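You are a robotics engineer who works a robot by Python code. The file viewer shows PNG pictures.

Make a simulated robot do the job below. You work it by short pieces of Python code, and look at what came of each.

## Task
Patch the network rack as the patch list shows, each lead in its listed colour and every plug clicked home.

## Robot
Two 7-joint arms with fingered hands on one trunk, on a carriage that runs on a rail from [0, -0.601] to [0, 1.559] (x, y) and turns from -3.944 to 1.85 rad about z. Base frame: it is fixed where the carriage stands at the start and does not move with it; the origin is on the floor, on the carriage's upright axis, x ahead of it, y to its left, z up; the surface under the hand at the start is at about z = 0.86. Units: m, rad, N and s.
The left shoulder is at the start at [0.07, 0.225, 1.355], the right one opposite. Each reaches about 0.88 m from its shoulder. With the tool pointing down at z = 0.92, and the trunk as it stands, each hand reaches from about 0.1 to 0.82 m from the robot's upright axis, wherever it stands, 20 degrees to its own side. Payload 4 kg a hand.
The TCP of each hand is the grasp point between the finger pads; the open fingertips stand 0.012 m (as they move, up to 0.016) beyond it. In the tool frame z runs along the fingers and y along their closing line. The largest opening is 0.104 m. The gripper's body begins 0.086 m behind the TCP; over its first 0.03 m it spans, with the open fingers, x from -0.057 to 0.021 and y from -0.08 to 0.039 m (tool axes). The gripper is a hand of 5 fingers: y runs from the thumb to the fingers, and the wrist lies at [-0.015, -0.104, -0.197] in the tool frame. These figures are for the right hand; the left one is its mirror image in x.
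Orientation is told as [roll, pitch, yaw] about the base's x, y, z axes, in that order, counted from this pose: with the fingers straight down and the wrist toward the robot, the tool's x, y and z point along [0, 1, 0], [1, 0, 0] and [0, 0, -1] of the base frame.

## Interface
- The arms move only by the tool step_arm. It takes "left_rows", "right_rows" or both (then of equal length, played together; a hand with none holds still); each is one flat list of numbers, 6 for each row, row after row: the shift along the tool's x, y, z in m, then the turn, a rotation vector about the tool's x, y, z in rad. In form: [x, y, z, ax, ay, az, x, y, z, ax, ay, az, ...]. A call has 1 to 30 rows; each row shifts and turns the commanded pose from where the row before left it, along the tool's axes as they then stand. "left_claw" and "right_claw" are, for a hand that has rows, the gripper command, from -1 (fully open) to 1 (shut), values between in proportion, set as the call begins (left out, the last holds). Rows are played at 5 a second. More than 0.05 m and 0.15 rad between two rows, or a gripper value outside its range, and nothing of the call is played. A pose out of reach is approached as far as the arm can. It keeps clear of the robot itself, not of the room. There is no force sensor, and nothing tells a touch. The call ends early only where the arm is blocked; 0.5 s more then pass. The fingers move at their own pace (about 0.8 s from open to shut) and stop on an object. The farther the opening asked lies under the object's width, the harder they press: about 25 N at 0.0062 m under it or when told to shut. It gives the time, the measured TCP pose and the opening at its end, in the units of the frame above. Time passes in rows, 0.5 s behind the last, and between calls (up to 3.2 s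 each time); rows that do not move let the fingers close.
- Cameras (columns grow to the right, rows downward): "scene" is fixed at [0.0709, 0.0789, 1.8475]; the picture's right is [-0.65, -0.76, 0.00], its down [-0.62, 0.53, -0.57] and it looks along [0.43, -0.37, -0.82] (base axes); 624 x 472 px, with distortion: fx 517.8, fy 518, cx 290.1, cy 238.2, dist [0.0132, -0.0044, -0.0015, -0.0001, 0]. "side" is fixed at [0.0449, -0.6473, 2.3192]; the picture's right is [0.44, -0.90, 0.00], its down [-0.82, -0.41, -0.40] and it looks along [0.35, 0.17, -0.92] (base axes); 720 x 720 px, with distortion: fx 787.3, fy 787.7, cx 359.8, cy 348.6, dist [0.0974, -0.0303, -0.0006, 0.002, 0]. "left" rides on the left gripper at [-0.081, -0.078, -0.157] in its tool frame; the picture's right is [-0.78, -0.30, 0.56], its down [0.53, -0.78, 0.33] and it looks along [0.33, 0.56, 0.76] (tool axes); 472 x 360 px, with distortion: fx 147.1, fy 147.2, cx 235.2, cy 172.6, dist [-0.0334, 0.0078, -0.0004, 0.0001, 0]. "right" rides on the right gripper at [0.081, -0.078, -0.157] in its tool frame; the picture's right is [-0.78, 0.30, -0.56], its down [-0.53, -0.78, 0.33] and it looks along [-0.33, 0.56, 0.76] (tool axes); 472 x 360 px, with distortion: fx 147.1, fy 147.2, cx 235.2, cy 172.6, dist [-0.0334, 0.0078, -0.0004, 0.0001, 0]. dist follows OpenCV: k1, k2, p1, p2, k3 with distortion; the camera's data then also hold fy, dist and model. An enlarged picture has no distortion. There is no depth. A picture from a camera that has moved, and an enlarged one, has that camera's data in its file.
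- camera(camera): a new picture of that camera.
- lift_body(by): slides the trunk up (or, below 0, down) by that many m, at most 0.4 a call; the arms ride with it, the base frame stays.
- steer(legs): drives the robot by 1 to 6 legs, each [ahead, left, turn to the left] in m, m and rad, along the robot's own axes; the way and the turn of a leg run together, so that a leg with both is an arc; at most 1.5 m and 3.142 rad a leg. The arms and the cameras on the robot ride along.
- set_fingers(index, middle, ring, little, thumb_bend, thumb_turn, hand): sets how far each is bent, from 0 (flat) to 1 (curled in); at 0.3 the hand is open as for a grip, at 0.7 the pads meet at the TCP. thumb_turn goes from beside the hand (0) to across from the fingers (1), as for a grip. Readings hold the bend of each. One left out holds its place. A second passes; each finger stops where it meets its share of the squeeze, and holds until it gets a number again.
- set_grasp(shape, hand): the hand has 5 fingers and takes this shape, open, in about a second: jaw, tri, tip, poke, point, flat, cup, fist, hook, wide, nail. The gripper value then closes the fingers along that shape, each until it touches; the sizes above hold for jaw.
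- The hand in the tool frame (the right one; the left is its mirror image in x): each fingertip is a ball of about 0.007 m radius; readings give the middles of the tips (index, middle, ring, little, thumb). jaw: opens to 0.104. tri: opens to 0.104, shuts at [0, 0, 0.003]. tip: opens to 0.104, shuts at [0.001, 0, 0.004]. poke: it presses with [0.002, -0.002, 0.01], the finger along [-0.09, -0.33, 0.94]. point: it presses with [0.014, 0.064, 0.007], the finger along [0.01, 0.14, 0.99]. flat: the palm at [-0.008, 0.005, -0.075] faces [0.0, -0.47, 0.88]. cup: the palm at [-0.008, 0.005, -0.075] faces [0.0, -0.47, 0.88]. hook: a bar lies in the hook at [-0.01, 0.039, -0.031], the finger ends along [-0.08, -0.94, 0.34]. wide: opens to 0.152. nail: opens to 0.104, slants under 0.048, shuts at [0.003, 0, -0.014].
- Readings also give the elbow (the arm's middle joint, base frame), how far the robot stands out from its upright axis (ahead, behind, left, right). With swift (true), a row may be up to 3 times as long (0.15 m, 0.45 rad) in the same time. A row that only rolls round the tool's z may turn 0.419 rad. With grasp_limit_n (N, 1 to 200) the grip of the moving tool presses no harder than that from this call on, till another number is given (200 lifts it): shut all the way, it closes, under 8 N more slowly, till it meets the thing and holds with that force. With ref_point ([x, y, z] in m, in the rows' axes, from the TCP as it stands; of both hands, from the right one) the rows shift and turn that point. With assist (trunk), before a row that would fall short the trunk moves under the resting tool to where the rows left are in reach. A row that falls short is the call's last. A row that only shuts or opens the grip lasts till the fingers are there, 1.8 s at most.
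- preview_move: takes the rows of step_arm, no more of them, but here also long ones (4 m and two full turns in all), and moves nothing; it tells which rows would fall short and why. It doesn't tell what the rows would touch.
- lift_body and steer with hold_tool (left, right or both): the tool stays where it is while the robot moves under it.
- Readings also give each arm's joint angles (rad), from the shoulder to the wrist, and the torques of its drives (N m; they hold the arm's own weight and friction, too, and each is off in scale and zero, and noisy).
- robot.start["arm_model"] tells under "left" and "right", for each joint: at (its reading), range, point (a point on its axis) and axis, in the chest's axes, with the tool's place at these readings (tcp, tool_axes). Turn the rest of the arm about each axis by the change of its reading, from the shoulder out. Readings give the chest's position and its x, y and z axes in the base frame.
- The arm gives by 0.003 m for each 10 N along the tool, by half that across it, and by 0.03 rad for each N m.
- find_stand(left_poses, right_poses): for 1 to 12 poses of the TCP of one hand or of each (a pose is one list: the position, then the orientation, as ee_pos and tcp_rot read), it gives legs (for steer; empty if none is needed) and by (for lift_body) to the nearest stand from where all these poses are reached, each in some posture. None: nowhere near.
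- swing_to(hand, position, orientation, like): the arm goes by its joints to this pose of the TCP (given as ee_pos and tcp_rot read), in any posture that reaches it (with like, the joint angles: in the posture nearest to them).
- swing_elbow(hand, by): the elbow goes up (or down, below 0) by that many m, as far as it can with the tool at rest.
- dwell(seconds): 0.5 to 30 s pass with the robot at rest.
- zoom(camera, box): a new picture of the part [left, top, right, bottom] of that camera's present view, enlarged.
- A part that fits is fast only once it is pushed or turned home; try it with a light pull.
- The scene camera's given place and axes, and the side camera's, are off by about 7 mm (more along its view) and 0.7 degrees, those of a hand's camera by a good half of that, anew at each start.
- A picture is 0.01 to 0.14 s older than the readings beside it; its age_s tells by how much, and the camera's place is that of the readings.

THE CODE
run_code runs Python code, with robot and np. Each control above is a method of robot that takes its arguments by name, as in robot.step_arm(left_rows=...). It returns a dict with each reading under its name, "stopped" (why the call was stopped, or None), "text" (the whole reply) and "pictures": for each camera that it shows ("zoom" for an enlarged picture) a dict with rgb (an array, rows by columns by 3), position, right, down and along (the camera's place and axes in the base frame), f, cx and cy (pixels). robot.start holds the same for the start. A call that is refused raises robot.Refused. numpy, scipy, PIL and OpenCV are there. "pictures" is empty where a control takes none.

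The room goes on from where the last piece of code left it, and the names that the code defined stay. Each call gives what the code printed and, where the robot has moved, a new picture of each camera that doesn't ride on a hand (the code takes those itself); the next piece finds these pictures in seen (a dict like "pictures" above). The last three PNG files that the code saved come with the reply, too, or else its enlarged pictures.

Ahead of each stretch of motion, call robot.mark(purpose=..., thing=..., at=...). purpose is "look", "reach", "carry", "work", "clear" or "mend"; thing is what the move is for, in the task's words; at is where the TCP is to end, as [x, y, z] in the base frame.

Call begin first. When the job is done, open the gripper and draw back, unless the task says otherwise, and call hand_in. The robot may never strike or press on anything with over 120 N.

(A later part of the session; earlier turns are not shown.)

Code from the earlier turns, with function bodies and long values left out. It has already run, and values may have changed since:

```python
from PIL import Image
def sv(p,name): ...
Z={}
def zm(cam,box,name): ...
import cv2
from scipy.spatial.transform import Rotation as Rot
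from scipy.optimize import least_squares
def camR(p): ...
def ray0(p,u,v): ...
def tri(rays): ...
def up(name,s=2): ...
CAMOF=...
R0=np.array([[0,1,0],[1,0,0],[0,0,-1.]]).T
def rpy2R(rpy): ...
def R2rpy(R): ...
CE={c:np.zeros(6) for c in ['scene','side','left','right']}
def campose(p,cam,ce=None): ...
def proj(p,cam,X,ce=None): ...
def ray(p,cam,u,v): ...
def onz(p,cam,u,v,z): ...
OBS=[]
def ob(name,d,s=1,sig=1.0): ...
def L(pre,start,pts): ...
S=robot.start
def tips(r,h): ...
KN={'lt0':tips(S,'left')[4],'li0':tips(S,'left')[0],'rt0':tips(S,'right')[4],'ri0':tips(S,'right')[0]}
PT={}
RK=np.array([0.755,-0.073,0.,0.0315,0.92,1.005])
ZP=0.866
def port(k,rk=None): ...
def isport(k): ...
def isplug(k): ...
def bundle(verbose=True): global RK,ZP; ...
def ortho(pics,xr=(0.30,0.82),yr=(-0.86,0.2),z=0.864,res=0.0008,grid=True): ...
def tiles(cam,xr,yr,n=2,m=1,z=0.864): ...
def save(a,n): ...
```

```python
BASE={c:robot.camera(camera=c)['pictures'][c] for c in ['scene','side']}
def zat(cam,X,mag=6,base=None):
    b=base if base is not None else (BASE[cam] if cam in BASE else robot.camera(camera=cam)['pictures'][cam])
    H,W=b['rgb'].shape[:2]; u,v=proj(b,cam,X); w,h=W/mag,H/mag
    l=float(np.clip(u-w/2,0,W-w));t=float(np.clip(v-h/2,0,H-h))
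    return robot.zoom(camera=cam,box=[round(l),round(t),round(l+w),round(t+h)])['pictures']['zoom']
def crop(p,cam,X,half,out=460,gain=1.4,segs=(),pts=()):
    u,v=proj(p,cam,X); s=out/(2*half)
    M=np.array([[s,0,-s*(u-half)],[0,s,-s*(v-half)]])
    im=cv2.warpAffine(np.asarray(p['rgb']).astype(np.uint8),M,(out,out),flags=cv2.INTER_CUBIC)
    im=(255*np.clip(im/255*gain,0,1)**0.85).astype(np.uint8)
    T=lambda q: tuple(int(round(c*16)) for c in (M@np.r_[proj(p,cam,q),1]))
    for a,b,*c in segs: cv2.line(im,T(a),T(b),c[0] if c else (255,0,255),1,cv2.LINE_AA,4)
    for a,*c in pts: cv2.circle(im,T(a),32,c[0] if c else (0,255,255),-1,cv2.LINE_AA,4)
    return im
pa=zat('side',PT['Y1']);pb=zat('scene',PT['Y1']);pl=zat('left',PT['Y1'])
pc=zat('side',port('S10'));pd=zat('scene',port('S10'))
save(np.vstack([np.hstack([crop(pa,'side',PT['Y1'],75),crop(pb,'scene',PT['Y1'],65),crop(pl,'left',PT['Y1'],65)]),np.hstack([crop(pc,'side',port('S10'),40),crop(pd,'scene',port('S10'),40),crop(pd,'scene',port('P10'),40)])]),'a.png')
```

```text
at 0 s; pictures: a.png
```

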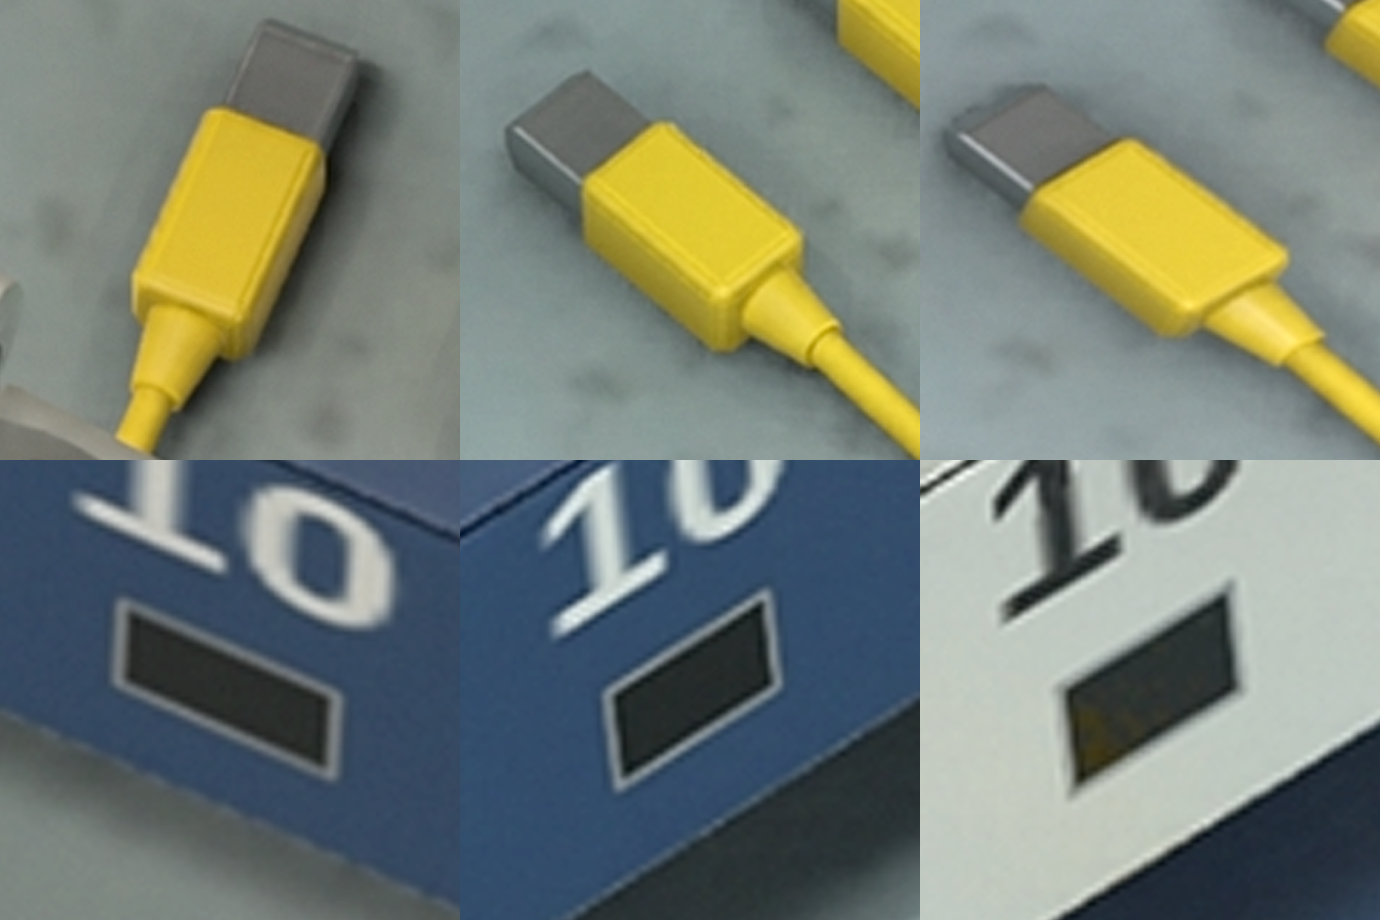

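```python
from scipy.spatial import ConvexHull
from scipy.ndimage import map_coordinates, gaussian_filter, gaussian_filter1d
DIM=dict(Lb=0.024,Wb=0.0155,Hb=0.0125,Lt=0.014,Wt=0.0117,Ht=0.008,rb=0.0015,rt=0.0006)
SG=np.array([[a,b,c] for a in(-1,1) for b in(-1,1) for c in(-1,1)],float)
def parts(D):
    body=SG*(np.array([D['Lb'],D['Wb'],D['Hb']])/2-D['rb'])
    tip=SG*(np.array([D['Lt']+0.002,D['Wt'],D['Ht']])/2-D['rt'])+[D['Lb']/2+D['Lt']/2-0.001,0,0]
    return [(body,D['rb']),(tip,D['rt'])]
def segdist(P,a,b):
    ab=b-a;t=np.clip(((P-a)@ab)/(ab@ab+1e-12),0,1);return np.linalg.norm(P-(a+t[:,None]*ab),axis=1)
def prep(p):
    if '_lab' not in p:
        im=np.asarray(p['rgb']).astype(np.float32)/255
        p['_lab']=gaussian_filter(cv2.cvtColor(im,cv2.COLOR_RGB2Lab),(0.7,0.7,0))
    return p['_lab']
def samples(p,cam,c,R,D,occ=(),step=0.0015):
    Rc,t=campose(p,cam); ppm=p['f']/((c-t)@Rc[:,2]); out=[]; H=[]
    for V,r in parts(D):
        uv=proj(p,cam,c+V@R.T); h=ConvexHull(uv); H.append((uv,h,r))
    front=(t-c)@R[:,0]>D['Lb']/2
    ca,cb=proj(p,cam,c+np.array([[-D['Lb']/2,0,0],[-D['Lb']/2-0.03,0,0]])@R.T)
    Hh,Ww=p['rgb'].shape[:2]
    for k,(uv,h,r) in enumerate(H):
        vs=h.vertices
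        for i in range(len(vs)):
            a,b=vs[i],vs[(i+1)%len(vs)]; d=uv[b]-uv[a]; Ln=np.linalg.norm(d)
            n=int(Ln/ppm/step)
            if n<1: continue
            d=d/Ln; nr=np.array([d[1],-d[0]])
            if nr@(uv[a]-uv.mean(0))<0: nr=-nr
            ts=(np.arange(n)+.5)/n; P=uv[a]+ts[:,None]*(uv[b]-uv[a])+nr*r*ppm
            ok=(P[:,0]>8)&(P[:,0]<Ww-9)&(P[:,1]>8)&(P[:,1]<Hh-9)
            o=H[1-k]; ins=(P@o[1].equations[:,:2].T+o[1].equations[:,2]).max(1)<(o[2]+0.0006)*ppm
            if k==1 or front: ok&=~ins
            if k==0 and not front: ok&=segdist(P,ca,cb)>0.0052*ppm
            for A,B,rr in occ:
                qa,qb=proj(p,cam,np.array([A,B])); dep=min((A-t)@Rc[:,2],(B-t)@Rc[:,2])
                ok&=segdist(P,qa,qb)>rr*p['f']/dep
            for tt,q,g in zip(ts,P,ok):
                if g: out.append((k,a,b,tt,nr,d,q))
    return out,ppm
def findedge(p,s,ppm,rng,white=False):
    k,a,b,tt,nr,d,q=s; lab=prep(p); n=max(2.5,rng*ppm); o=np.arange(-n-2,n+2.01,0.5)
    w=np.linspace(-0.0007,0.0007,5)*ppm
    P=q+o[:,None,None]*nr+w[None,:,None]*d
    v=np.stack([map_coordinates(lab[...,i],[P[...,1],P[...,0]],order=1,mode='nearest').mean(1) for i in range(3)],1)
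    g=np.gradient(v,axis=0)*2
    wt=np.array([0.25,1,1]) if (k==0 and not white) else np.array([1,1.5,1.5])
    m=np.linalg.norm(g*wt,axis=1); sc=m*np.exp(-0.5*(o/(0.9*n))**2)
    pk=[i for i in range(3,len(o)-3) if m[i]>=m[i-1] and m[i]>=m[i+1]]
    if not pk: return None
    i=max(pk,key=lambda i:sc[i]); den=m[i-1]-2*m[i]+m[i+1]
    off=o[i]+(0.25*(m[i-1]-m[i+1])/den if den<0 else 0)
    return q+off*nr,m[i]
def fitplug(views,c,R,free='xyzrpw',D=None,fitdim=(),occ=(),white=False,rngs=(0.003,0.002,0.0012,0.0008,0.0006),prior=None,tipw=0.6):
    D=dict(D or DIM); c=np.array(c,float); R=np.array(R); idx=['xyzrpw'.index(f) for f in free]
    for rng in rngs:
        M=[]
        for p,cam in views:
            ss,ppm=samples(p,cam,c,R,D,occ); mm=[]
            for s in ss:
                e=findedge(p,s,ppm,rng,white)
                if e is not None and e[1]>0.7: mm.append((s,e[0],min(1,e[1]/3)*(1 if s[0]==0 else tipw)))
            if mm: M.append((p,cam,ppm,np.array([[m[0][0]*8+m[0][1],m[0][0]*8+m[0][2]] for m in mm]),np.array([m[0][3] for m in mm]),np.array([m[0][4] for m in mm]),np.array([m[1] for m in mm]),np.array([m[2] for m in mm])))
        def up_(x):
            e=np.zeros(6);e[idx]=x[:len(idx)];D2=dict(D)
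            for i,k in enumerate(fitdim): D2[k]=D[k]+x[len(idx)+i]
            return c+e[:3],R@Rot.from_rotvec(e[3:]).as_matrix(),D2
        def res(x):
            c2,R2,D2=up_(x); pp=parts(D2); V=np.vstack([pp[0][0],pp[1][0]]); rr=np.repeat([pp[0][1],pp[1][1]],8); r=[]
            for p,cam,ppm,ab,tt,nr,q,w in M:
                uv=proj(p,cam,c2+V@R2.T); P=uv[ab[:,0]]*(1-tt[:,None])+uv[ab[:,1]]*tt[:,None]
                r.append(w*(((P-q)*nr).sum(1)/ppm+rr[ab[:,0]])/0.00015)
            if prior is not None: r.append(prior(c2,R2))
            r.append(x/np.array([0.005 if i<3 else 0.2 for i in idx]+[0.003]*len(fitdim)))
            return np.concatenate(r)
        s=least_squares(res,np.zeros(len(idx)+len(fitdim)),loss='cauchy',f_scale=max(1.2,rng/0.0006),x_scale=[0.001 if i<3 else 0.05 for i in idx]+[0.001]*len(fitdim))
        c,R,D=up_(s.x)
    sd=np.sqrt(np.diag(np.linalg.inv(s.jac.T@s.jac)))
    return c,R,D,dict(n=[len(m[4]) for m in M],med=round(float(np.median(np.abs(s.fun)))*0.15,3),sd=np.round(sd*1000,2))
def overlay(p,cam,c,R,D=None,occ=(),half=0.028,out=460,gain=1.4,ports=(),ctr=None):
    ss,ppm=samples(p,cam,c,R,D or DIM,occ,step=0.001); X=c+R[:,0]*0.004 if ctr is None else ctr
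    segs=[]
    for k in ports:
        q=port(k); cs=[q+[0,a*0.0062,b*0.0045] for a,b in[(-1,-1),(1,-1),(1,1),(-1,1)]]
        segs+=[(cs[i],cs[(i+1)%4],(0,255,0)) for i in range(4)]
    im=crop(p,cam,X,half*ppm,out,gain,segs=segs); u,v=proj(p,cam,X); s=out/(2*half*ppm)
    for q in ss: cv2.circle(im,tuple(int(16*x) for x in (q[6]-[u,v])*s+out/2),18,(255,0,255),-1,cv2.LINE_AA,4)
    return im
Rz=lambda a:Rot.from_euler('z',a).as_matrix()
ims=[]
for k,yaw in [('Y1',0.02),('Y2',0.02),('Y3',-0.3),('G3',-0.05),('R4',-0.15)]:
    vs=[(zat('side',PT[k]),'side'),(zat('scene',PT[k]),'scene')]
    if k in('Y1','Y2'): vs.append((zat('left',PT[k]),'left'))
    c,R,D,inf=fitplug(vs,PT[k],Rz(yaw),'xyzw',fitdim=['Lb','Wb','Hb','Lt','Wt','Ht'])
    print(k,c,Rot.from_matrix(R).as_euler('xyz'),{a:round(b*1000,2) for a,b in D.items()},inf)
    if k in('Y1','Y2'): ims.append(np.hstack([overlay(p,cam,c,R,D) for p,cam in vs]))
save(np.vstack(ims),'a.png')
for k in ['S10','P10']:
  for p,cam,pts in [(pc,'side',[(126,611),(331,703),(326,768),(124,683)]),(pd,'scene',[(615-460,699),(762-460,603),(772-460,683),(626-460,778)])]:
    u,v=proj(p,cam,port('S10'));q=[]
    for a,b in pts:
        o,d=ray(p,cam,u+(a-230)*80/460,v+(b-460-230)*80/460); q.append(o+d*(port('S10')[0]-o[0])/d[0]-port('S10'))
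    print(cam,np.array(q)[:,1:]*1000)
  break
```

```text
Y1 [ 0.6255 -0.3769  0.8674] [0.     0.     0.0727] {'Lb': np.float64(23.47), 'Wb': np.float64(13.65), 'Hb': np.float64(13.12), 'Lt': np.float64(13.09), 'Wt': np.float64(9.59), 'Ht': np.float64(14.45), 'rb': 1.5, 'rt': 0.6} {'n': [51, 51, 72], 'med': 0.059, 'sd': array([0.08, 0.02, 0.07, 2.51, 0.17, 0.1 , 0.29, 0.17, 0.3 , 0.76])}
Y2 [ 0.6283 -0.4168  0.8679] [0.     0.     0.0666] {'Lb': np.float64(23.81), 'Wb': np.float64(13.93), 'Hb': np.float64(11.38), 'Lt': np.float64(12.41), 'Wt': np.float64(10.87), 'Ht': np.float64(9.34), 'rb': 1.5, 'rt': 0.6} {'n': [56, 51, 74], 'med': 0.089, 'sd': array([0.05, 0.03, 0.08, 3.17, 0.1 , 0.08, 0.22, 0.17, 0.29, 0.68])}
Y3 [ 0.6347 -0.7419  0.869 ] [ 0.      0.     -0.3316] {'Lb': np.float64(23.3), 'Wb': np.float64(13.53), 'Hb': np.float64(12.02), 'Lt': np.float64(12.06), 'Wt': np.float64(11.62), 'Ht': np.float64(7.02), 'rb': 1.5, 'rt': 0.6} {'n': [53, 52], 'med': 0.024, 'sd': array([0.08, 0.06, 0.08, 3.01, 0.15, 0.09, 0.16, 0.27, 0.18, 0.58])}
G3 [ 0.6321 -0.5752  0.8684] [ 0.      0.     -0.0707] {'Lb': np.float64(23.3), 'Wb': np.float64(13.91), 'Hb': np.float64(11.15), 'Lt': np.float64(11.78), 'Wt': np.float64(10.64), 'Ht': np.float64(9.85), 'rb': 1.5, 'rt': 0.6} {'n': [53, 53], 'med': 0.036, 'sd': array([0.09, 0.03, 0.07, 3.07, 0.17, 0.07, 0.18, 0.2 , 0.2 , 0.64])}
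R4 [ 0.5616 -0.4806  0.868 ] [ 0.      0.     -0.1671] {'Lb': np.float64(23.68), 'Wb': np.float64(13.94), 'Hb': np.float64(10.91), 'Lt': np.float64(12.85), 'Wt': np.float64(10.74), 'Ht': np.float64(4.84), 'rb': 1.5, 'rt': 0.6} {'n': [54, 52], 'med': 0.046, 'sd': array([0.11, 0.03, 0.07, 4.07, 0.23, 0.1 , 0.29, 0.26, 0.3 , 1.02])}
side [[ 6.7468  3.9481]
 [-6.3208  3.6578]
 [-6.2663 -4.2558]
 [ 6.6528 -4.649 ]]
scene [[ 6.0346  3.6687]
 [-6.548   4.0766]
 [-6.6331 -4.3263]
 [ 5.9332 -4.6698]]
at 0 s; pictures: a.png
```

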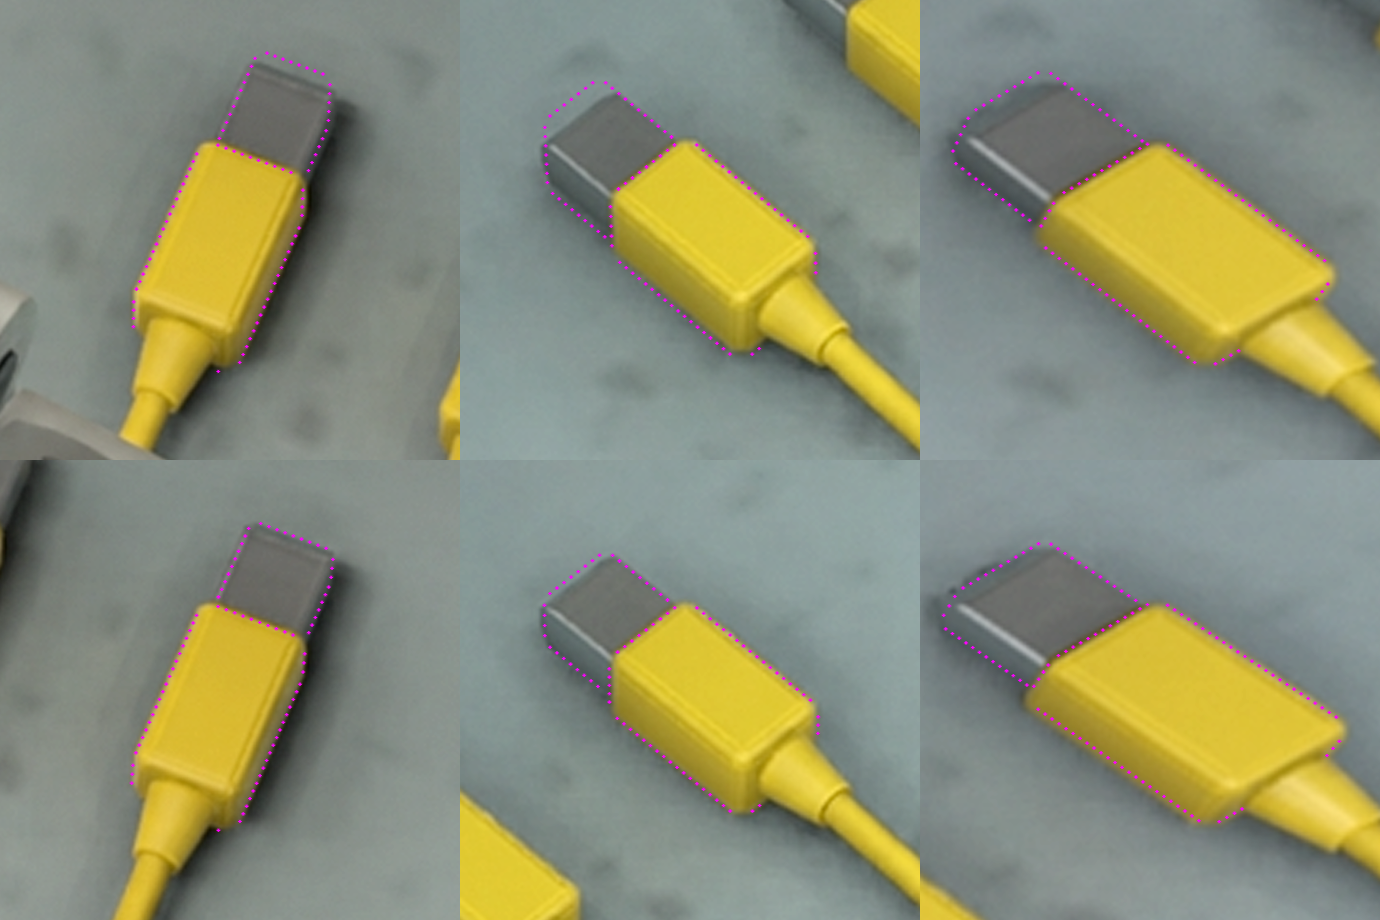

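```python
DIM.update(Lb=0.0238,Wb=0.014,Hb=0.011,Lt=0.012,Wt=0.0116,Ht=0.008)
PL={}
for k,X,yaw in [('W1',PT['W1'],-0.2),('W2',PT['W2'],-0.18),('B3',PT['B3'],-0.58),('B4',PT['B4'],-0.58)]:
    vs=[(zat('side',X),'side'),(zat('scene',X),'scene'),(zat('left',X),'left')]
    c,R,D,inf=fitplug(vs,X,Rz(yaw),'xyzw',white=k[0]=='W',rngs=(0.002,0.0012,0.0008,0.0006)); PL[k]=(c,R)
    print(k,c,np.degrees(Rot.from_matrix(R).as_euler('xyz')),inf)
    ims.append(np.hstack([overlay(p,cam,c,R,D,out=330) for p,cam in vs[:2]]))
save(np.vstack([np.hstack(ims[-4:-2]),np.hstack(ims[-2:])]),'a.png')
robot.mark(purpose='reach',thing='white lead, first plug',at=PL['W1'][0].tolist())
LAST=robot.set_grasp(shape='tip',hand='right'); print(LAST['text'])
X=np.array(LAST['right_ee_pos'])+[-0.02,0,0.06]
p1=zat('scene',X,4.5);p2=zat('side',X,4.5);p3=zat('right',LAST['right_ee_pos'],2.5)
sv(p1,'b.png');sv(p3,'c.png')
```

```text
W1 [ 0.6779 -0.1867  0.8677] [  0.       0.     -12.2665] {'n': [58, 50, 55], 'med': 0.107, 'sd': array([0.08, 0.03, 0.11, 2.87])}
W2 [ 0.669  -0.2256  0.868 ] [  0.       0.     -14.2798] {'n': [58, 51, 59], 'med': 0.138, 'sd': array([0.09, 0.03, 0.11, 2.92])}
B3 [ 0.7416 -0.2691  0.8688] [  0.       0.     -34.3523] {'n': [52, 51, 50], 'med': 0.141, 'sd': array([0.12, 0.05, 0.14, 3.76])}
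B4 [ 0.7187 -0.3017  0.8687] [  0.       0.     -35.0242] {'n': [58, 50, 58], 'med': 0.136, 'sd': array([0.07, 0.04, 0.11, 2.98])}
clock: 0.9
left_ee_pos: [0.5902, -0.0974, 1.231]
left_tcp_rot: [0.001, 0.0, 0.001]
left_finger_gap: 0.1034
left_shape: jaw
left_bend: [0.3, 0.3, 0.3, 0.3, 0.3, 0.97]
left_fingertips: [[-0.0063, 0.0574, 0.0027], [0.011, 0.0599, 0.0038], [0.0277, 0.0596, -0.0004], [0.0423, 0.0569, -0.0192], [0.0, -0.0587, 0.002]]
left_joint angles: [1.553, 0.044, -1.326, 1.442, 0.885, -1.656, 1.286]
left_joint torques: [18.92, -0.39, 3.09, 0.99, -0.65, 0.15, 0.1]
left_elbow: [0.4118, 0.218, 1.3521]
right_ee_pos: [0.3613, -0.4322, 1.2849]
right_tcp_rot: [0.001, -0.001, 0.0]
right_finger_gap: 0.103
right_shape: tip
right_bend: [0.31, 0.9, 0.92, 0.92, 0.3, 0.97]
right_fingertips: [[0.0011, 0.0587, 0.0035], [-0.0092, -0.0026, -0.0429], [-0.0258, -0.008, -0.0503], [-0.0358, -0.0089, -0.0552], [-0.0002, -0.0587, 0.0019]]
right_joint angles: [0.108, 1.103, 0.778, 2.265, 1.367, -1.962, 0.363]
right_joint torques: [5.28, 15.92, 5.84, -0.45, -0.3, 0.75, 0.09]
right_elbow: [0.0987, -0.5342, 1.2166]
trunk travel left (down, up): [-0.85, 0.09]
robot x, y, heading: [-0.0033, -0.002, -0.0]
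stands out: [0.666, 0.228, 1.779, 0.821]
chest position: [-0.0002, 0.0006, 1.3547]
chest axes: [[1.0, 0.0, 0.0001], [0.0, 1.0, 0.0], [-0.0001, 0.0, 1.0]]
at 1 s; pictures: scene, side, a.png, b.png, c.png
```

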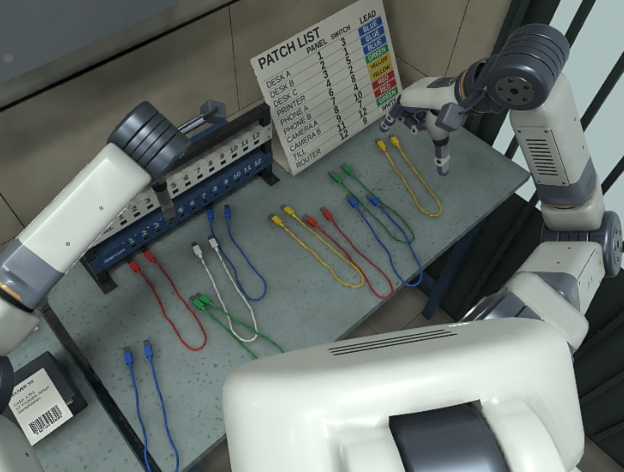

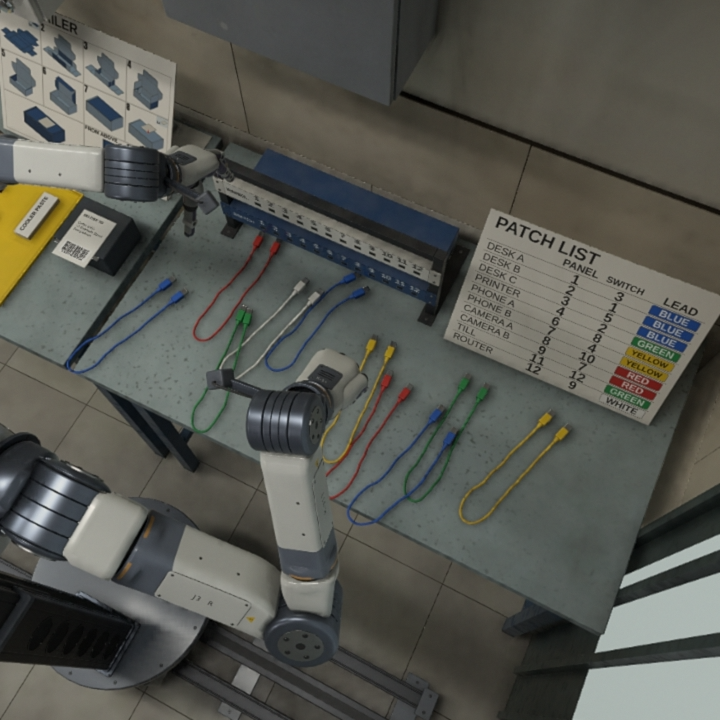

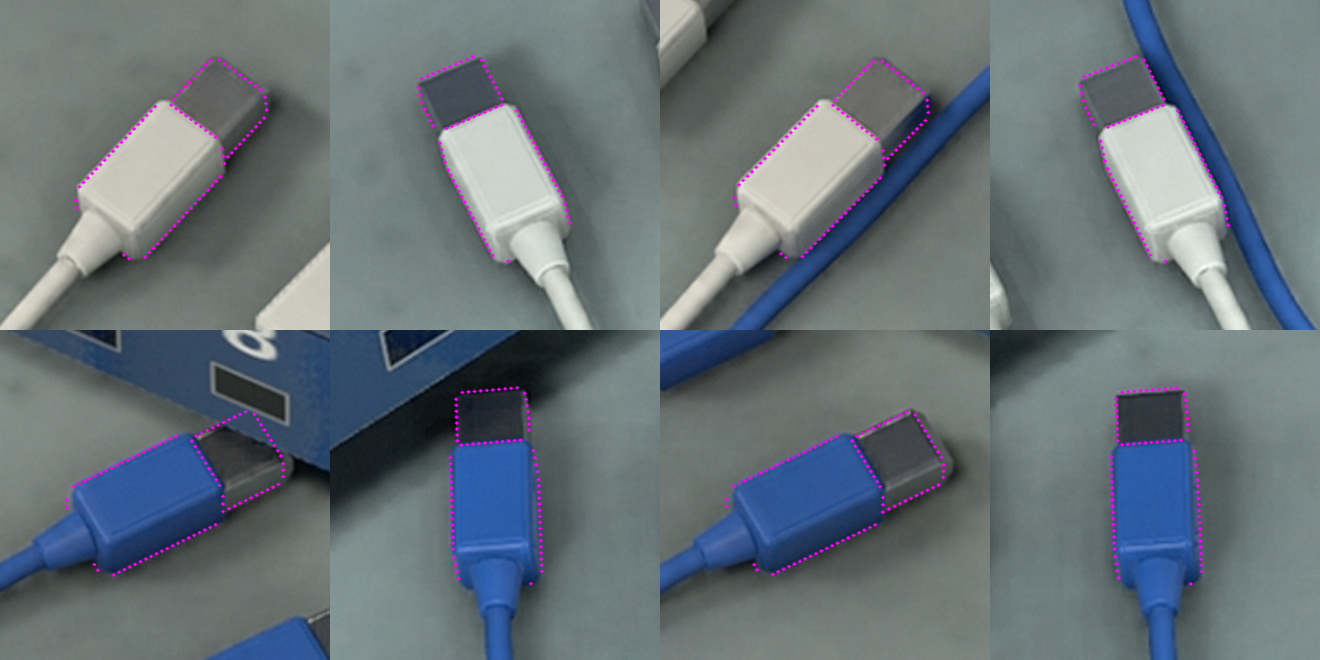

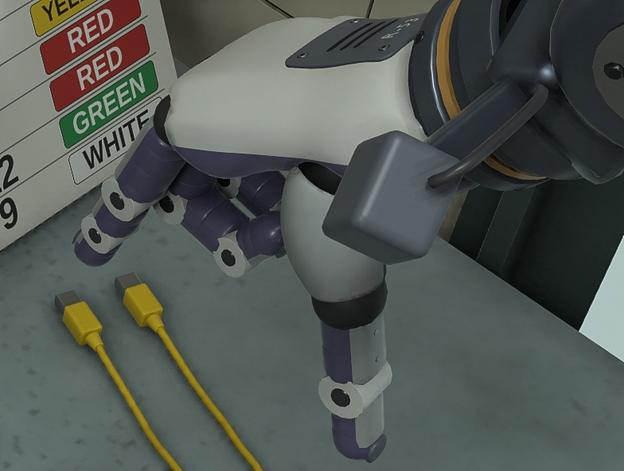

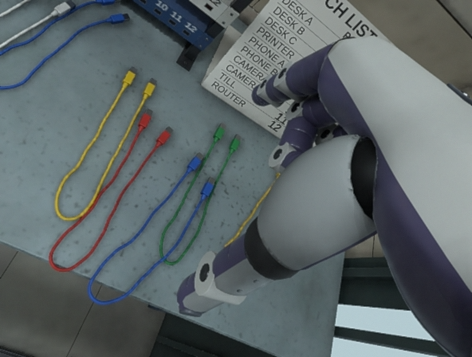

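```python
from scipy.interpolate import CubicSpline, PchipInterpolator
def pose(h='right',r=None):
    r=r or LAST; return np.array(r[h+'_ee_pos'],float),rpy2R(r[h+'_tcp_rot'])
def Rg(head,t=33.):
    t=np.radians(t); return Rz(head)@np.array([[np.cos(t),0,np.sin(t)],[0,-1,0],[np.sin(t),0,-np.cos(t)]]).T
PINCH=np.array([0.001,0,0.004])
def path(start,wps,v=0.04,w=0.13,n=None,vend=None):
    """smooth path through waypoints (pos,R[,speed]); gives poses, one for each row"""
    P=np.array([start[0]]+[q[0] for q in wps]); Rs=[start[1]]+[q[1] for q in wps]
    Rm=Rs[-1]; V=np.array([Rot.from_matrix(Rm.T@R).as_rotvec() for R in Rs])
    sp=np.array([q[2] if len(q)>2 else v for q in wps])
    d=np.maximum(np.linalg.norm(np.diff(P,axis=0),axis=1),np.linalg.norm(np.diff(V,axis=0),axis=1)*0.2)+1e-6
    s=np.r_[0,np.cumsum(d)]; ss=np.linspace(0,s[-1],600)
    Q=PchipInterpolator(s,np.hstack([P,V]))(ss)
    dl=np.linalg.norm(np.diff(Q[:,:3],axis=0),axis=1); da=np.linalg.norm(np.diff(Q[:,3:],axis=0),axis=1)
    ds=np.diff(ss); seg=np.clip(np.searchsorted(s,ss[1:])-1,0,len(sp)-1)
    vm=ds/np.maximum(np.maximum(dl/sp[seg],da/w),1e-9); acc=0.013
    vm[0]=min(vm[0],0.006); vm[-1]=min(vm[-1],vend or 0.003)
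    for i in range(1,len(vm)): vm[i]=min(vm[i],np.sqrt(vm[i-1]**2+2*acc*ds[i]))
    for i in range(len(vm)-2,-1,-1): vm[i]=min(vm[i],np.sqrt(vm[i+1]**2+2*acc*ds[i]))
    T=np.r_[0,np.cumsum(ds/vm)]; n=n or max(1,int(np.ceil(T[-1])))
    tt=np.linspace(0,T[-1],n+1)[1:]
    G=np.stack([np.interp(tt,T,Q[:,i]) for i in range(6)],1)
    return [(g[:3],Rm@Rot.from_rotvec(g[3:]).as_matrix()) for g in G]
def torows(start,poses):
    p,R=start; rows=[]
    for q,Q in poses:
        rows.append(np.r_[R.T@(q-p),Rot.from_matrix(R.T@Q).as_rotvec()]); p,R=q,Q
    return np.array(rows)
def flat(r): return [float(x) for x in np.asarray(r).ravel()]
def brief(r=None,h='right'):
    r=r or LAST
    print('t',r['clock'],'stopped',r['stopped'],'pos',r[h+'_ee_pos'],'rot',r[h+'_tcp_rot'],'gap',r[h+'_finger_gap'],'tips',r[h+'_fingertips'][0],r[h+'_fingertips'][4],'elbow',r[h+'_elbow'],'q',r[h+'_joint angles'],'chest',r['chest position'])
for nm,X,hd in [('W1',PL['W1'][0],-0.21),('P12',port('P12')-[0.014,0,0],0),('S1',port('S1')-[0.014,0,0],0),('R1',PT['R1'],0),('Y4',PT['Y4'],-0.3),('B1',np.array([0.562,0.062,0.868]),-0.35)]:
    R=Rg(hd); tgt=(X+[0,0,0.18]-R@PINCH,R)
    rows=torows(pose(),[(tgt[0]*0.5+pose()[0]*0.5,Rg(hd+0.7,15)),tgt])
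    print(nm,robot.preview_move(right_rows=flat(rows))['text'])
print(tri([ray(Z['sb'],'side',624,268),ray(Z['r1'],'right',713/2,536/2)]), tri([ray(Z['sb'],'side',567,239),ray(Z['r1'],'right',695/2,523/2)]))
for nm,a,b in [('mDIP',(228,258),(278,155)),('iDIP',(94,235),(262,89)),('iPIP',(117,202),(280,80)),('tIP',(341,398),(204,273))]:
    x,e=tri([ray(p1,'scene',*a),ray(p3,'right',*b)]); p,R=pose(); print(nm,R.T@(x-p),e[0])
```

```text
W1 right hand would fall short: row 2 (row 2: joint 1, 2 at its end (1 is at the shoulder); short by 0.129 m and 0.419 rad; the last pose is in reach with the trunk moved by 0.05 m; with assist the robot looks for a place from which the rows are in reach)
right fingertips at the last pose, as now bent (base frame): [[0.664, -0.244, 1.048], [0.644, -0.177, 1.081], [0.628, -0.169, 1.078], [0.617, -0.165, 1.077], [0.687, -0.129, 1.048]]
P12 every row is in reach
right fingertips at the last pose, as now bent (base frame): [[0.723, -0.473, 1.196], [0.69, -0.412, 1.229], [0.672, -0.407, 1.226], [0.661, -0.406, 1.224], [0.722, -0.356, 1.196]]
S1 right hand would fall short: row 2 (row 2: the arm would meet the other arm; short by 0.17 m and 0.489 rad; the last pose is in reach with the trunk moved by -0.25 m; with assist the robot looks for a place from which the rows are in reach)
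right fingertips at the last pose, as now bent (base frame): [[0.722, -0.133, 1.11], [0.689, -0.072, 1.143], [0.672, -0.067, 1.141], [0.66, -0.066, 1.139], [0.721, -0.016, 1.111]]
R1 right hand would fall short: row 2 (row 2: the arm would meet the other arm; short by 0.186 m and 0.489 rad; the last pose is in reach with the trunk moved by 0.05 m; with assist the robot looks for a place from which the rows are in reach)
right fingertips at the last pose, as now bent (base frame): [[0.733, -0.115, 1.049], [0.7, -0.054, 1.082], [0.683, -0.049, 1.079], [0.671, -0.048, 1.077], [0.732, 0.002, 1.049]]
Y4 every row is in reach
right fingertips at the last pose, as now bent (base frame): [[0.604, -0.836, 1.05], [0.59, -0.768, 1.083], [0.575, -0.758, 1.08], [0.564, -0.753, 1.078], [0.637, -0.724, 1.05]]
B1 right hand would fall short: row 1, 2 (row 1: joint 4 at its end (1 is at the shoulder); short by 0.161 m and 0.698 rad; another posture of the arm reaches the last pose; with assist the robot looks for a place from which the rows are in reach)
right fingertips at the last pose, as now bent (base frame): [[0.54, 0.007, 1.048], [0.53, 0.076, 1.081], [0.516, 0.087, 1.079], [0.505, 0.092, 1.077], [0.579, 0.118, 1.049]]
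(array([ 0.7427, -0.4598,  1.0949]), [np.float64(0.0016618488723575578), np.float64(0.001661848872357799)]) (array([ 0.7449, -0.4412,  1.0922]), [np.float64(0.0005726114886241634), np.float64(0.0005726114886243994)])
mDIP [-0.0048  0.0094 -0.025 ] 0.0002396397078177153
iDIP [ 0.0059  0.056  -0.0063] 0.0008822984686429868
iPIP [ 0.0092  0.0476 -0.0297] 0.0006472669072096029
tIP [ 0.009  -0.0526 -0.0183] 5.1599911609351115e-05
at 1 s; pictures: scene, side
```

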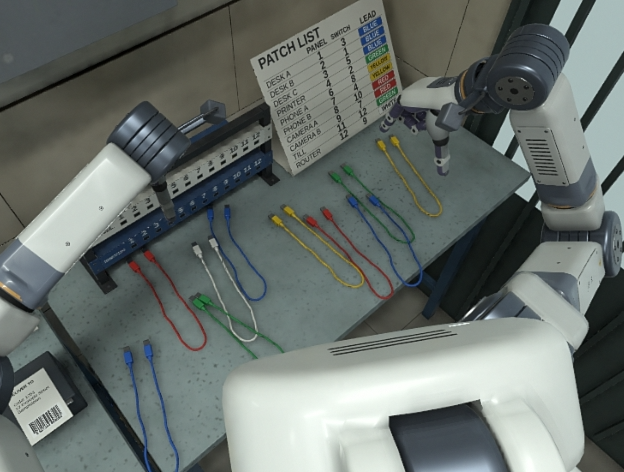

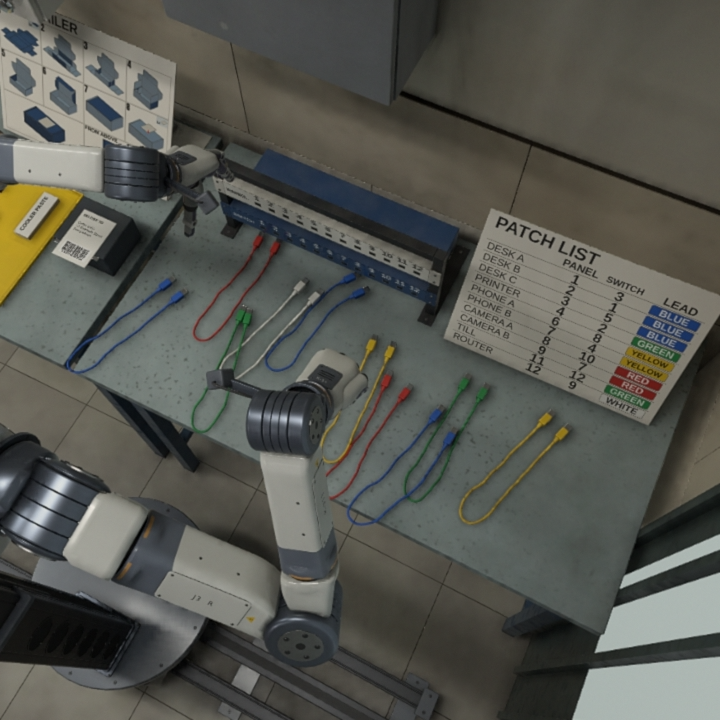

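```python
AM=robot.start['arm_model']
def fk(h,q):
    m=AM[h]; R=np.eye(3); t=np.zeros(3); ax=[];pt=[]
    for i in range(7):
        a=np.array(m['axis'][i]);a=a/np.linalg.norm(a);p=np.array(m['point'][i])
        ax.append(R@a);pt.append(R@p+t)
        Ri=cv2.Rodrigues(a*(q[i]-m['at'][i]))[0]; t=R@(p-Ri@p)+t; R=R@Ri
    return R@np.array(m['tcp'])+t,R@np.array(m['tool_axes']).T,np.array(ax),np.array(pt)
def ik(h,p,R,q0,stand,qref=None):
    # stand=(y,heading,chest z)
    C=Rz(stand[1]); p=C.T@(p-[0,stand[0],stand[2]]); R=C.T@R
    lo,hi=np.array(AM[h]['range']).T; q=np.clip(np.array(q0,float),lo,hi); mid=(lo+hi)/2
    for it in range(120):
        x,Q,ax,pt=fk(h,q); e=np.r_[p-x,0.3*cv2.Rodrigues(R@Q.T)[0].ravel()]
        J=np.vstack([np.cross(ax,x-pt).T,0.3*ax.T]); Jp=J.T@np.linalg.inv(J@J.T+1e-4*np.eye(6))
        g=-(1/(hi-q+0.05)**2-1/(q-lo+0.05)**2)*0.02; g=np.clip(g,-0.1,0.1)
        dq=Jp@e+((np.eye(7)-Jp@J)@g if it<100 else 0); dq*=min(1,0.3/np.abs(dq).max()); q=np.clip(q+dq,lo,hi)
    x,Q,ax,pt=fk(h,q)
    return q,np.linalg.norm(e),np.minimum(q-lo,hi-q).min(),C@pt[3]+[0,stand[0],stand[2]]
TT=[('B1',np.array([0.562,0.062,0.868]),-0.35),('R1',PT['R1'],0),('W1',PL['W1'][0],-0.21),('B3',PL['B3'][0],-0.3),('Y4',PT['Y4'],-0.3),('G4',PT['G4'],0)]+[(k,port(k)-[0.014,0,0],0) for k in['S1','S7','S12','P1','P12']]
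for stand in [(0,0,1.2),(0.1,0,1.2),(0.2,0,1.2),(0.1,0.3,1.2),(0,0.3,1.2),(0.1,0.3,1.3),(0.2,0.2,1.25)]:
    print(stand)
    for nm,X,hd in TT:
        R=Rg(hd); q,e,m,el=ik('right',X-R@PINCH,R,[1.0,0.3,0.5,1.0,1.0,-1.0,0.3],stand)
        print('  ',nm,'err %.3f margin %.2f'%(e,m),np.round(q,2),np.round(el,2))
```

```text
(0, 0, 1.2)
   B1 err 0.082 margin 0.00 [ 0.73 -0.4  -0.71  0.89 -0.66 -2.01  2.68] [ 0.29 -0.08  0.98]
   R1 err 0.000 margin 0.09 [ 0.91 -0.31 -0.45  0.74 -0.65 -1.57  2.26] [ 0.33 -0.11  1.02]
   W1 err 0.000 margin 0.14 [ 0.63 -0.26 -0.15  1.23 -0.95 -1.65  2.04] [ 0.28 -0.13  0.95]
   B3 err 0.000 margin 0.34 [ 0.87 -0.06 -0.23  0.86 -0.69 -1.6   2.2 ] [ 0.34 -0.2   1.  ]
   Y4 err 0.000 margin 0.46 [ 0.92  0.64  0.36  0.5  -0.46 -0.86  1.55] [ 0.3  -0.43  1.05]
   G4 err 0.000 margin 0.82 [ 0.46  0.52  0.23  1.3  -0.11 -1.19  1.44] [ 0.22 -0.4   0.95]
   S1 err 0.000 margin 0.06 [ 0.86 -0.34 -0.3   1.   -0.81 -1.67  2.04] [ 0.32 -0.11  1.01]
   S7 err 0.000 margin 0.34 [ 0.77  0.08 -0.33  1.32 -0.48 -1.67  1.87] [ 0.32 -0.25  0.97]
code14:18: RuntimeWarning: divide by zero encountered in scalar divide
  dq=Jp@e+((np.eye(7)-Jp@J)@g if it<100 else 0); dq*=min(1,0.3/np.abs(dq).max()); q=np.clip(q+dq,lo,hi)
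   S12 err 0.000 margin 0.52 [ 0.73  0.27 -0.11  1.3  -0.36 -1.48  1.67] [ 0.3  -0.31  0.97]
   P1 err 0.000 margin 0.10 [ 0.99 -0.3  -0.37  1.06 -0.7  -1.84  1.96] [ 0.35 -0.12  1.04]
   P12 err 0.000 margin 0.42 [ 0.86  0.17  0.05  1.36 -0.5  -1.59  1.46] [ 0.34 -0.28  1.  ]
(0.1, 0, 1.2)
   B1 err 0.019 margin 0.00 [ 0.49 -0.4  -0.5   1.28 -1.01 -2.01  2.34] [0.23 0.02 0.94]
   R1 err 0.000 margin 0.34 [ 0.82 -0.06 -0.53  1.03 -0.48 -1.61  2.15] [ 0.33 -0.1   0.98]
   W1 err 0.000 margin 0.32 [ 0.61  0.03 -0.24  1.34 -0.65 -1.69  2.01] [ 0.28 -0.13  0.93]
   B3 err 0.000 margin 0.49 [ 0.85  0.1  -0.19  0.92 -0.6  -1.52  2.1 ] [ 0.34 -0.16  0.99]
   Y4 err 0.083 margin 0.30 [ 0.99  0.7   1.08  0.33 -0.88 -0.64  1.23] [ 0.28 -0.36  1.07]
   G4 err 0.000 margin 0.90 [ 0.63  0.63  0.31  0.93 -0.04 -0.97  1.25] [ 0.25 -0.33  0.99]
   S1 err 0.000 margin 0.29 [ 0.81 -0.07 -0.41  1.22 -0.56 -1.72  1.97] [ 0.33 -0.09  0.98]
   S7 err 0.000 margin 0.46 [ 0.73  0.19 -0.16  1.33 -0.43 -1.55  1.73] [ 0.31 -0.19  0.96]
   S12 err 0.000 margin 0.68 [ 0.77  0.39  0.    1.16 -0.27 -1.33  1.56] [ 0.3  -0.25  0.99]
   P1 err 0.000 margin 0.18 [ 0.92 -0.11 -0.33  1.28 -0.62 -1.83  1.81] [ 0.35 -0.08  1.01]
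   P12 err 0.000 margin 0.54 [ 0.89  0.35  0.08  1.22 -0.33 -1.47  1.41] [ 0.33 -0.24  1.02]
(0.2, 0, 1.2)
   B1 err 0.000 margin 0.00 [ 0.35 -0.4  -0.27  1.54 -1.17 -1.85  2.08] [0.2  0.11 0.91]
   R1 err 0.000 margin 0.46 [ 0.75  0.11 -0.43  1.17 -0.42 -1.55  2.02] [ 0.31 -0.05  0.96]
   W1 err 0.000 margin 0.45 [ 0.59  0.12 -0.06  1.36 -0.61 -1.55  1.87] [ 0.27 -0.07  0.93]
   B3 err 0.000 margin 0.61 [ 0.87  0.21 -0.03  0.84 -0.6  -1.36  1.98] [ 0.34 -0.09  1.  ]
   Y4 err 0.147 margin 0.00 [ 1.13  0.9   0.26  0.03 -0.1  -0.53  1.15] [ 0.27 -0.29  1.13]
   G4 err 0.020 margin 0.00 [ 1.16  0.8   0.52  0.03 -0.34 -0.49  0.99] [ 0.29 -0.28  1.12]
   S1 err 0.000 margin 0.36 [ 0.75  0.09 -0.29  1.33 -0.49 -1.65  1.84] [ 0.32 -0.05  0.97]
   S7 err 0.000 margin 0.59 [ 0.74  0.33 -0.06  1.25 -0.31 -1.42  1.62] [ 0.3  -0.13  0.98]
   S12 err 0.000 margin 0.85 [ 0.88  0.49  0.1   0.89 -0.22 -1.12  1.42] [ 0.31 -0.19  1.02]
   P1 err 0.000 margin 0.21 [ 0.89  0.1  -0.3   1.38 -0.46 -1.8   1.74] [ 0.34 -0.05  1.  ]
   P12 err 0.000 margin 0.72 [ 0.99  0.52  0.08  0.96 -0.2  -1.28  1.35] [ 0.33 -0.19  1.06]
(0.1, 0.3, 1.2)
   B1 err 0.000 margin 0.00 [ 0.35 -0.4  -0.14  1.6  -1.27 -1.96  2.16] [0.21 0.07 0.91]
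   R1 err 0.000 margin 0.38 [ 0.56  0.04 -0.03  1.42 -0.73 -1.63  1.9 ] [ 0.33 -0.05  0.92]
   W1 err 0.000 margin 0.40 [ 0.42  0.02  0.27  1.64 -0.85 -1.61  1.77] [ 0.29 -0.06  0.9 ]
   B3 err 0.000 margin 0.53 [ 0.62  0.14  0.41  1.3  -0.85 -1.47  1.81] [ 0.35 -0.09  0.94]
   Y4 err 0.057 margin 0.01 [ 0.87  1.14 -0.1   0.05  0.34 -0.58  1.36] [ 0.34 -0.35  1.12]
   G4 err 0.000 margin 1.00 [ 0.28  0.71  0.92  1.09 -0.01 -1.01  1.05] [ 0.28 -0.29  0.97]
   S1 err 0.000 margin 0.27 [ 0.59  0.04  0.01  1.57 -0.75 -1.74  1.74] [ 0.33 -0.05  0.93]
   S7 err 0.000 margin 0.50 [ 0.54  0.18  0.42  1.62 -0.61 -1.51  1.42] [ 0.33 -0.1   0.92]
   S12 err 0.000 margin 0.66 [ 0.53  0.44  0.61  1.42 -0.38 -1.35  1.28] [ 0.34 -0.19  0.95]
   P1 err 0.000 margin 0.13 [ 0.74  0.04  0.01  1.62 -0.79 -1.87  1.59] [ 0.37 -0.04  0.96]
   P12 err 0.000 margin 0.58 [ 0.79  0.36  0.72  1.47 -0.56 -1.43  1.03] [ 0.39 -0.15  0.99]
(0, 0.3, 1.2)
   B1 err 0.045 margin 0.00 [ 0.51 -0.4  -0.25  1.27 -1.18 -2.01  2.4 ] [ 0.25 -0.01  0.94]
   R1 err 0.000 margin 0.29 [ 0.66 -0.11 -0.12  1.23 -0.84 -1.67  2.04] [ 0.33 -0.09  0.95]
   W1 err 0.000 margin 0.25 [ 0.48 -0.15  0.17  1.56 -1.03 -1.66  1.88] [ 0.28 -0.1   0.91]
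   B3 err 0.000 margin 0.42 [ 0.64  0.03  0.26  1.29 -0.93 -1.59  1.94] [ 0.35 -0.14  0.94]
   Y4 err 0.000 margin 0.73 [ 0.49  0.82  0.9   0.76 -0.35 -0.93  1.35] [ 0.32 -0.41  1.01]
   G4 err 0.000 margin 0.81 [ 0.21  0.51  0.84  1.46 -0.11 -1.19  1.19] [ 0.26 -0.34  0.92]
   S1 err 0.000 margin 0.20 [ 0.67 -0.2   0.02  1.4  -0.98 -1.7   1.82] [ 0.33 -0.06  0.95]
   S7 err 0.000 margin 0.40 [ 0.56  0.06  0.24  1.63 -0.75 -1.6   1.55] [ 0.33 -0.16  0.92]
   S12 err 0.000 margin 0.55 [ 0.54  0.26  0.5   1.57 -0.54 -1.45  1.36] [ 0.34 -0.23  0.93]
   P1 err 0.000 margin 0.10 [ 0.81 -0.12 -0.09  1.46 -0.9  -1.9   1.73] [ 0.37 -0.08  0.98]
   P12 err 0.000 margin 0.51 [ 0.78  0.15  0.63  1.63 -0.73 -1.5   1.09] [ 0.39 -0.18  0.97]
(0.1, 0.3, 1.3)
   B1 err 0.000 margin 0.00 [ 0.28 -0.4  -0.06  1.39 -1.22 -1.77  2.39] [0.19 0.06 1.  ]
   R1 err 0.000 margin 0.52 [ 0.5   0.12 -0.16  1.2  -0.63 -1.48  2.17] [ 0.32 -0.08  1.01]
   W1 err 0.000 margin 0.51 [ 0.31  0.12  0.15  1.44 -0.73 -1.5   2.06] [ 0.26 -0.1   0.99]
   B3 err 0.000 margin 0.61 [ 0.54  0.21  0.31  1.06 -0.77 -1.33  2.07] [ 0.33 -0.11  1.03]
   Y4 err 0.103 margin 0.02 [ 0.64  1.02 -0.13  0.05  0.43 -0.48  1.5 ] [ 0.34 -0.33  1.17]
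   G4 err 0.000 margin 0.78 [ 0.29  0.68  0.9   0.81 -0.04 -0.71  1.09] [ 0.28 -0.29  1.06]
   S1 err 0.000 margin 0.43 [ 0.48  0.08 -0.04  1.42 -0.69 -1.58  1.96] [ 0.31 -0.07  1.01]
   S7 err 0.000 margin 0.63 [ 0.37  0.29  0.26  1.47 -0.48 -1.38  1.72] [ 0.29 -0.15  1.  ]
   S12 err 0.000 margin 0.85 [ 0.4   0.44  0.54  1.26 -0.34 -1.14  1.48] [ 0.31 -0.2   1.03]
   P1 err 0.000 margin 0.30 [ 0.57  0.04  0.01  1.55 -0.75 -1.71  1.77] [ 0.33 -0.05  1.02]
   P12 err 0.000 margin 0.69 [ 0.5   0.44  0.59  1.4  -0.36 -1.32  1.32] [ 0.33 -0.2   1.04]
(0.2, 0.2, 1.25)
   B1 err 0.000 margin 0.00 [ 0.23 -0.4  -0.    1.65 -1.25 -1.7   2.1 ] [0.18 0.14 0.95]
   R1 err 0.000 margin 0.53 [ 0.52  0.18 -0.11  1.31 -0.55 -1.47  1.97] [ 0.31 -0.03  0.97]
   W1 err 0.000 margin 0.54 [ 0.39  0.19  0.21  1.46 -0.64 -1.46  1.86] [ 0.27 -0.04  0.95]
   B3 err 0.000 margin 0.67 [ 0.66  0.27  0.34  1.   -0.72 -1.27  1.9 ] [ 0.34 -0.06  1.  ]
   Y4 err 0.184 margin 0.30 [ 0.63  1.05 -0.16  0.33  0.51 -0.68  1.36] [ 0.29 -0.27  1.12]
   G4 err 0.028 margin 0.28 [ 0.67  1.08 -0.59  0.31  0.97 -0.48  1.27] [ 0.29 -0.27  1.13]
   S1 err 0.000 margin 0.45 [ 0.53  0.13  0.03  1.48 -0.61 -1.56  1.76] [ 0.31 -0.01  0.97]
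   S7 err 0.000 margin 0.67 [ 0.5   0.37  0.29  1.38 -0.38 -1.34  1.55] [ 0.3  -0.1   0.98]
   S12 err 0.000 margin 0.94 [ 0.61  0.59  0.45  1.01 -0.23 -1.07  1.35] [ 0.32 -0.16  1.03]
   P1 err 0.000 margin 0.34 [ 0.66  0.06  0.11  1.57 -0.7  -1.67  1.55] [0.34 0.01 0.99]
   P12 err 0.000 margin 0.75 [ 0.7   0.63  0.43  1.12 -0.21 -1.26  1.27] [ 0.34 -0.17  1.06]
at 1 s; pictures: none, as the robot has not moved
```

```python
robot.mark(purpose='reach',thing='white lead, first plug',at=PL['W1'][0].tolist())
LAST=robot.steer(legs=[[0,0.1,0],[0,0,0.3]]); print(LAST['text'])
for h in['left','right']:
    p=robot.camera(camera=h)['pictures'][h]; x,R=pose(h); print(h,R.T@(p['position']-x),R.T@p['along'])
def stand(): return (LAST['robot x, y, heading'][1],LAST['robot x, y, heading'][2],LAST['chest position'][2])
c,Rp=PL['W1']; hd=Rot.from_matrix(Rp).as_euler('xyz')[2]
RGR=Rg(hd,33); G=c+[0,0,0.002]-RGR@PINCH
hov=G-RGR[:,2]*0.045+[0,0,0.01]
pr=path(pose(),[(hov+[-0.06,-0.01,0.10],Rg(hd+0.25,28)),(hov,RGR)])
pl=path(pose('left'),[(np.array([0.47,0.42,1.14]),rpy2R([0,0,-0.1]))],n=len(pr))
print(len(pr),robot.preview_move(right_rows=flat(torows(pose(),pr)),left_rows=flat(torows(pose('left'),pl)))['text'])
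```

```text
clock: 3.3
left_ee_pos: [0.5924, 0.1825, 1.2321]
left_tcp_rot: [0.001, 0.0, 0.3]
left_finger_gap: 0.1034
left_shape: jaw
left_bend: [0.3, 0.3, 0.3, 0.3, 0.3, 0.97]
left_fingertips: [[-0.0063, 0.0574, 0.0027], [0.011, 0.0599, 0.0038], [0.0277, 0.0596, -0.0004], [0.0423, 0.0569, -0.0192], [0.0, -0.0587, 0.002]]
left_joint angles: [1.553, 0.044, -1.326, 1.443, 0.885, -1.656, 1.286]
left_joint torques: [19.51, -0.94, 2.82, 0.74, -0.68, 0.04, 0.1]
left_elbow: [0.3283, 0.4348, 1.3546]
right_ee_pos: [0.4712, -0.2065, 1.2854]
right_tcp_rot: [0.0, 0.0, 0.296]
right_finger_gap: 0.1039
right_shape: tip
right_bend: [0.3, 0.93, 0.95, 0.96, 0.3, 0.97]
right_fingertips: [[0.0, 0.0578, 0.0019], [-0.0087, -0.002, -0.0467], [-0.0249, -0.0072, -0.0549], [-0.0362, -0.0082, -0.0626], [-0.0005, -0.0603, 0.0022]]
right_joint angles: [0.108, 1.103, 0.778, 2.265, 1.367, -1.962, 0.363]
right_joint torques: [5.11, 14.9, 6.1, -0.25, -0.28, 0.81, 0.01]
right_elbow: [0.2525, -0.3839, 1.2133]
trunk travel left (down, up): [-0.85, 0.09]
robot x, y, heading: [-0.0032, 0.1022, 0.297]
stands out: [0.666, 0.392, 1.64, 0.919]
chest position: [-0.0006, 0.101, 1.3559]
chest axes: [[0.9556, 0.2947, 0.0003], [-0.2947, 0.9556, 0.0006], [-0.0001, -0.0006, 1.0]]
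left [-0.081  -0.0786 -0.1563] [0.3333 0.5564 0.7611]
right [ 0.0811 -0.0782 -0.156 ] [-0.3321  0.5587  0.7599]
20 every row is in reach
left fingertips at the last pose, as now bent (base frame): [[0.527, 0.408, 1.136], [0.53, 0.425, 1.135], [0.533, 0.442, 1.139], [0.531, 0.457, 1.158], [0.412, 0.426, 1.137]]
right fingertips at the last pose, as now bent (base frame): [[0.64, -0.236, 0.918], [0.62, -0.169, 0.955], [0.603, -0.162, 0.952], [0.591, -0.158, 0.952], [0.665, -0.121, 0.918]]
at 3 s; pictures: scene, side
```

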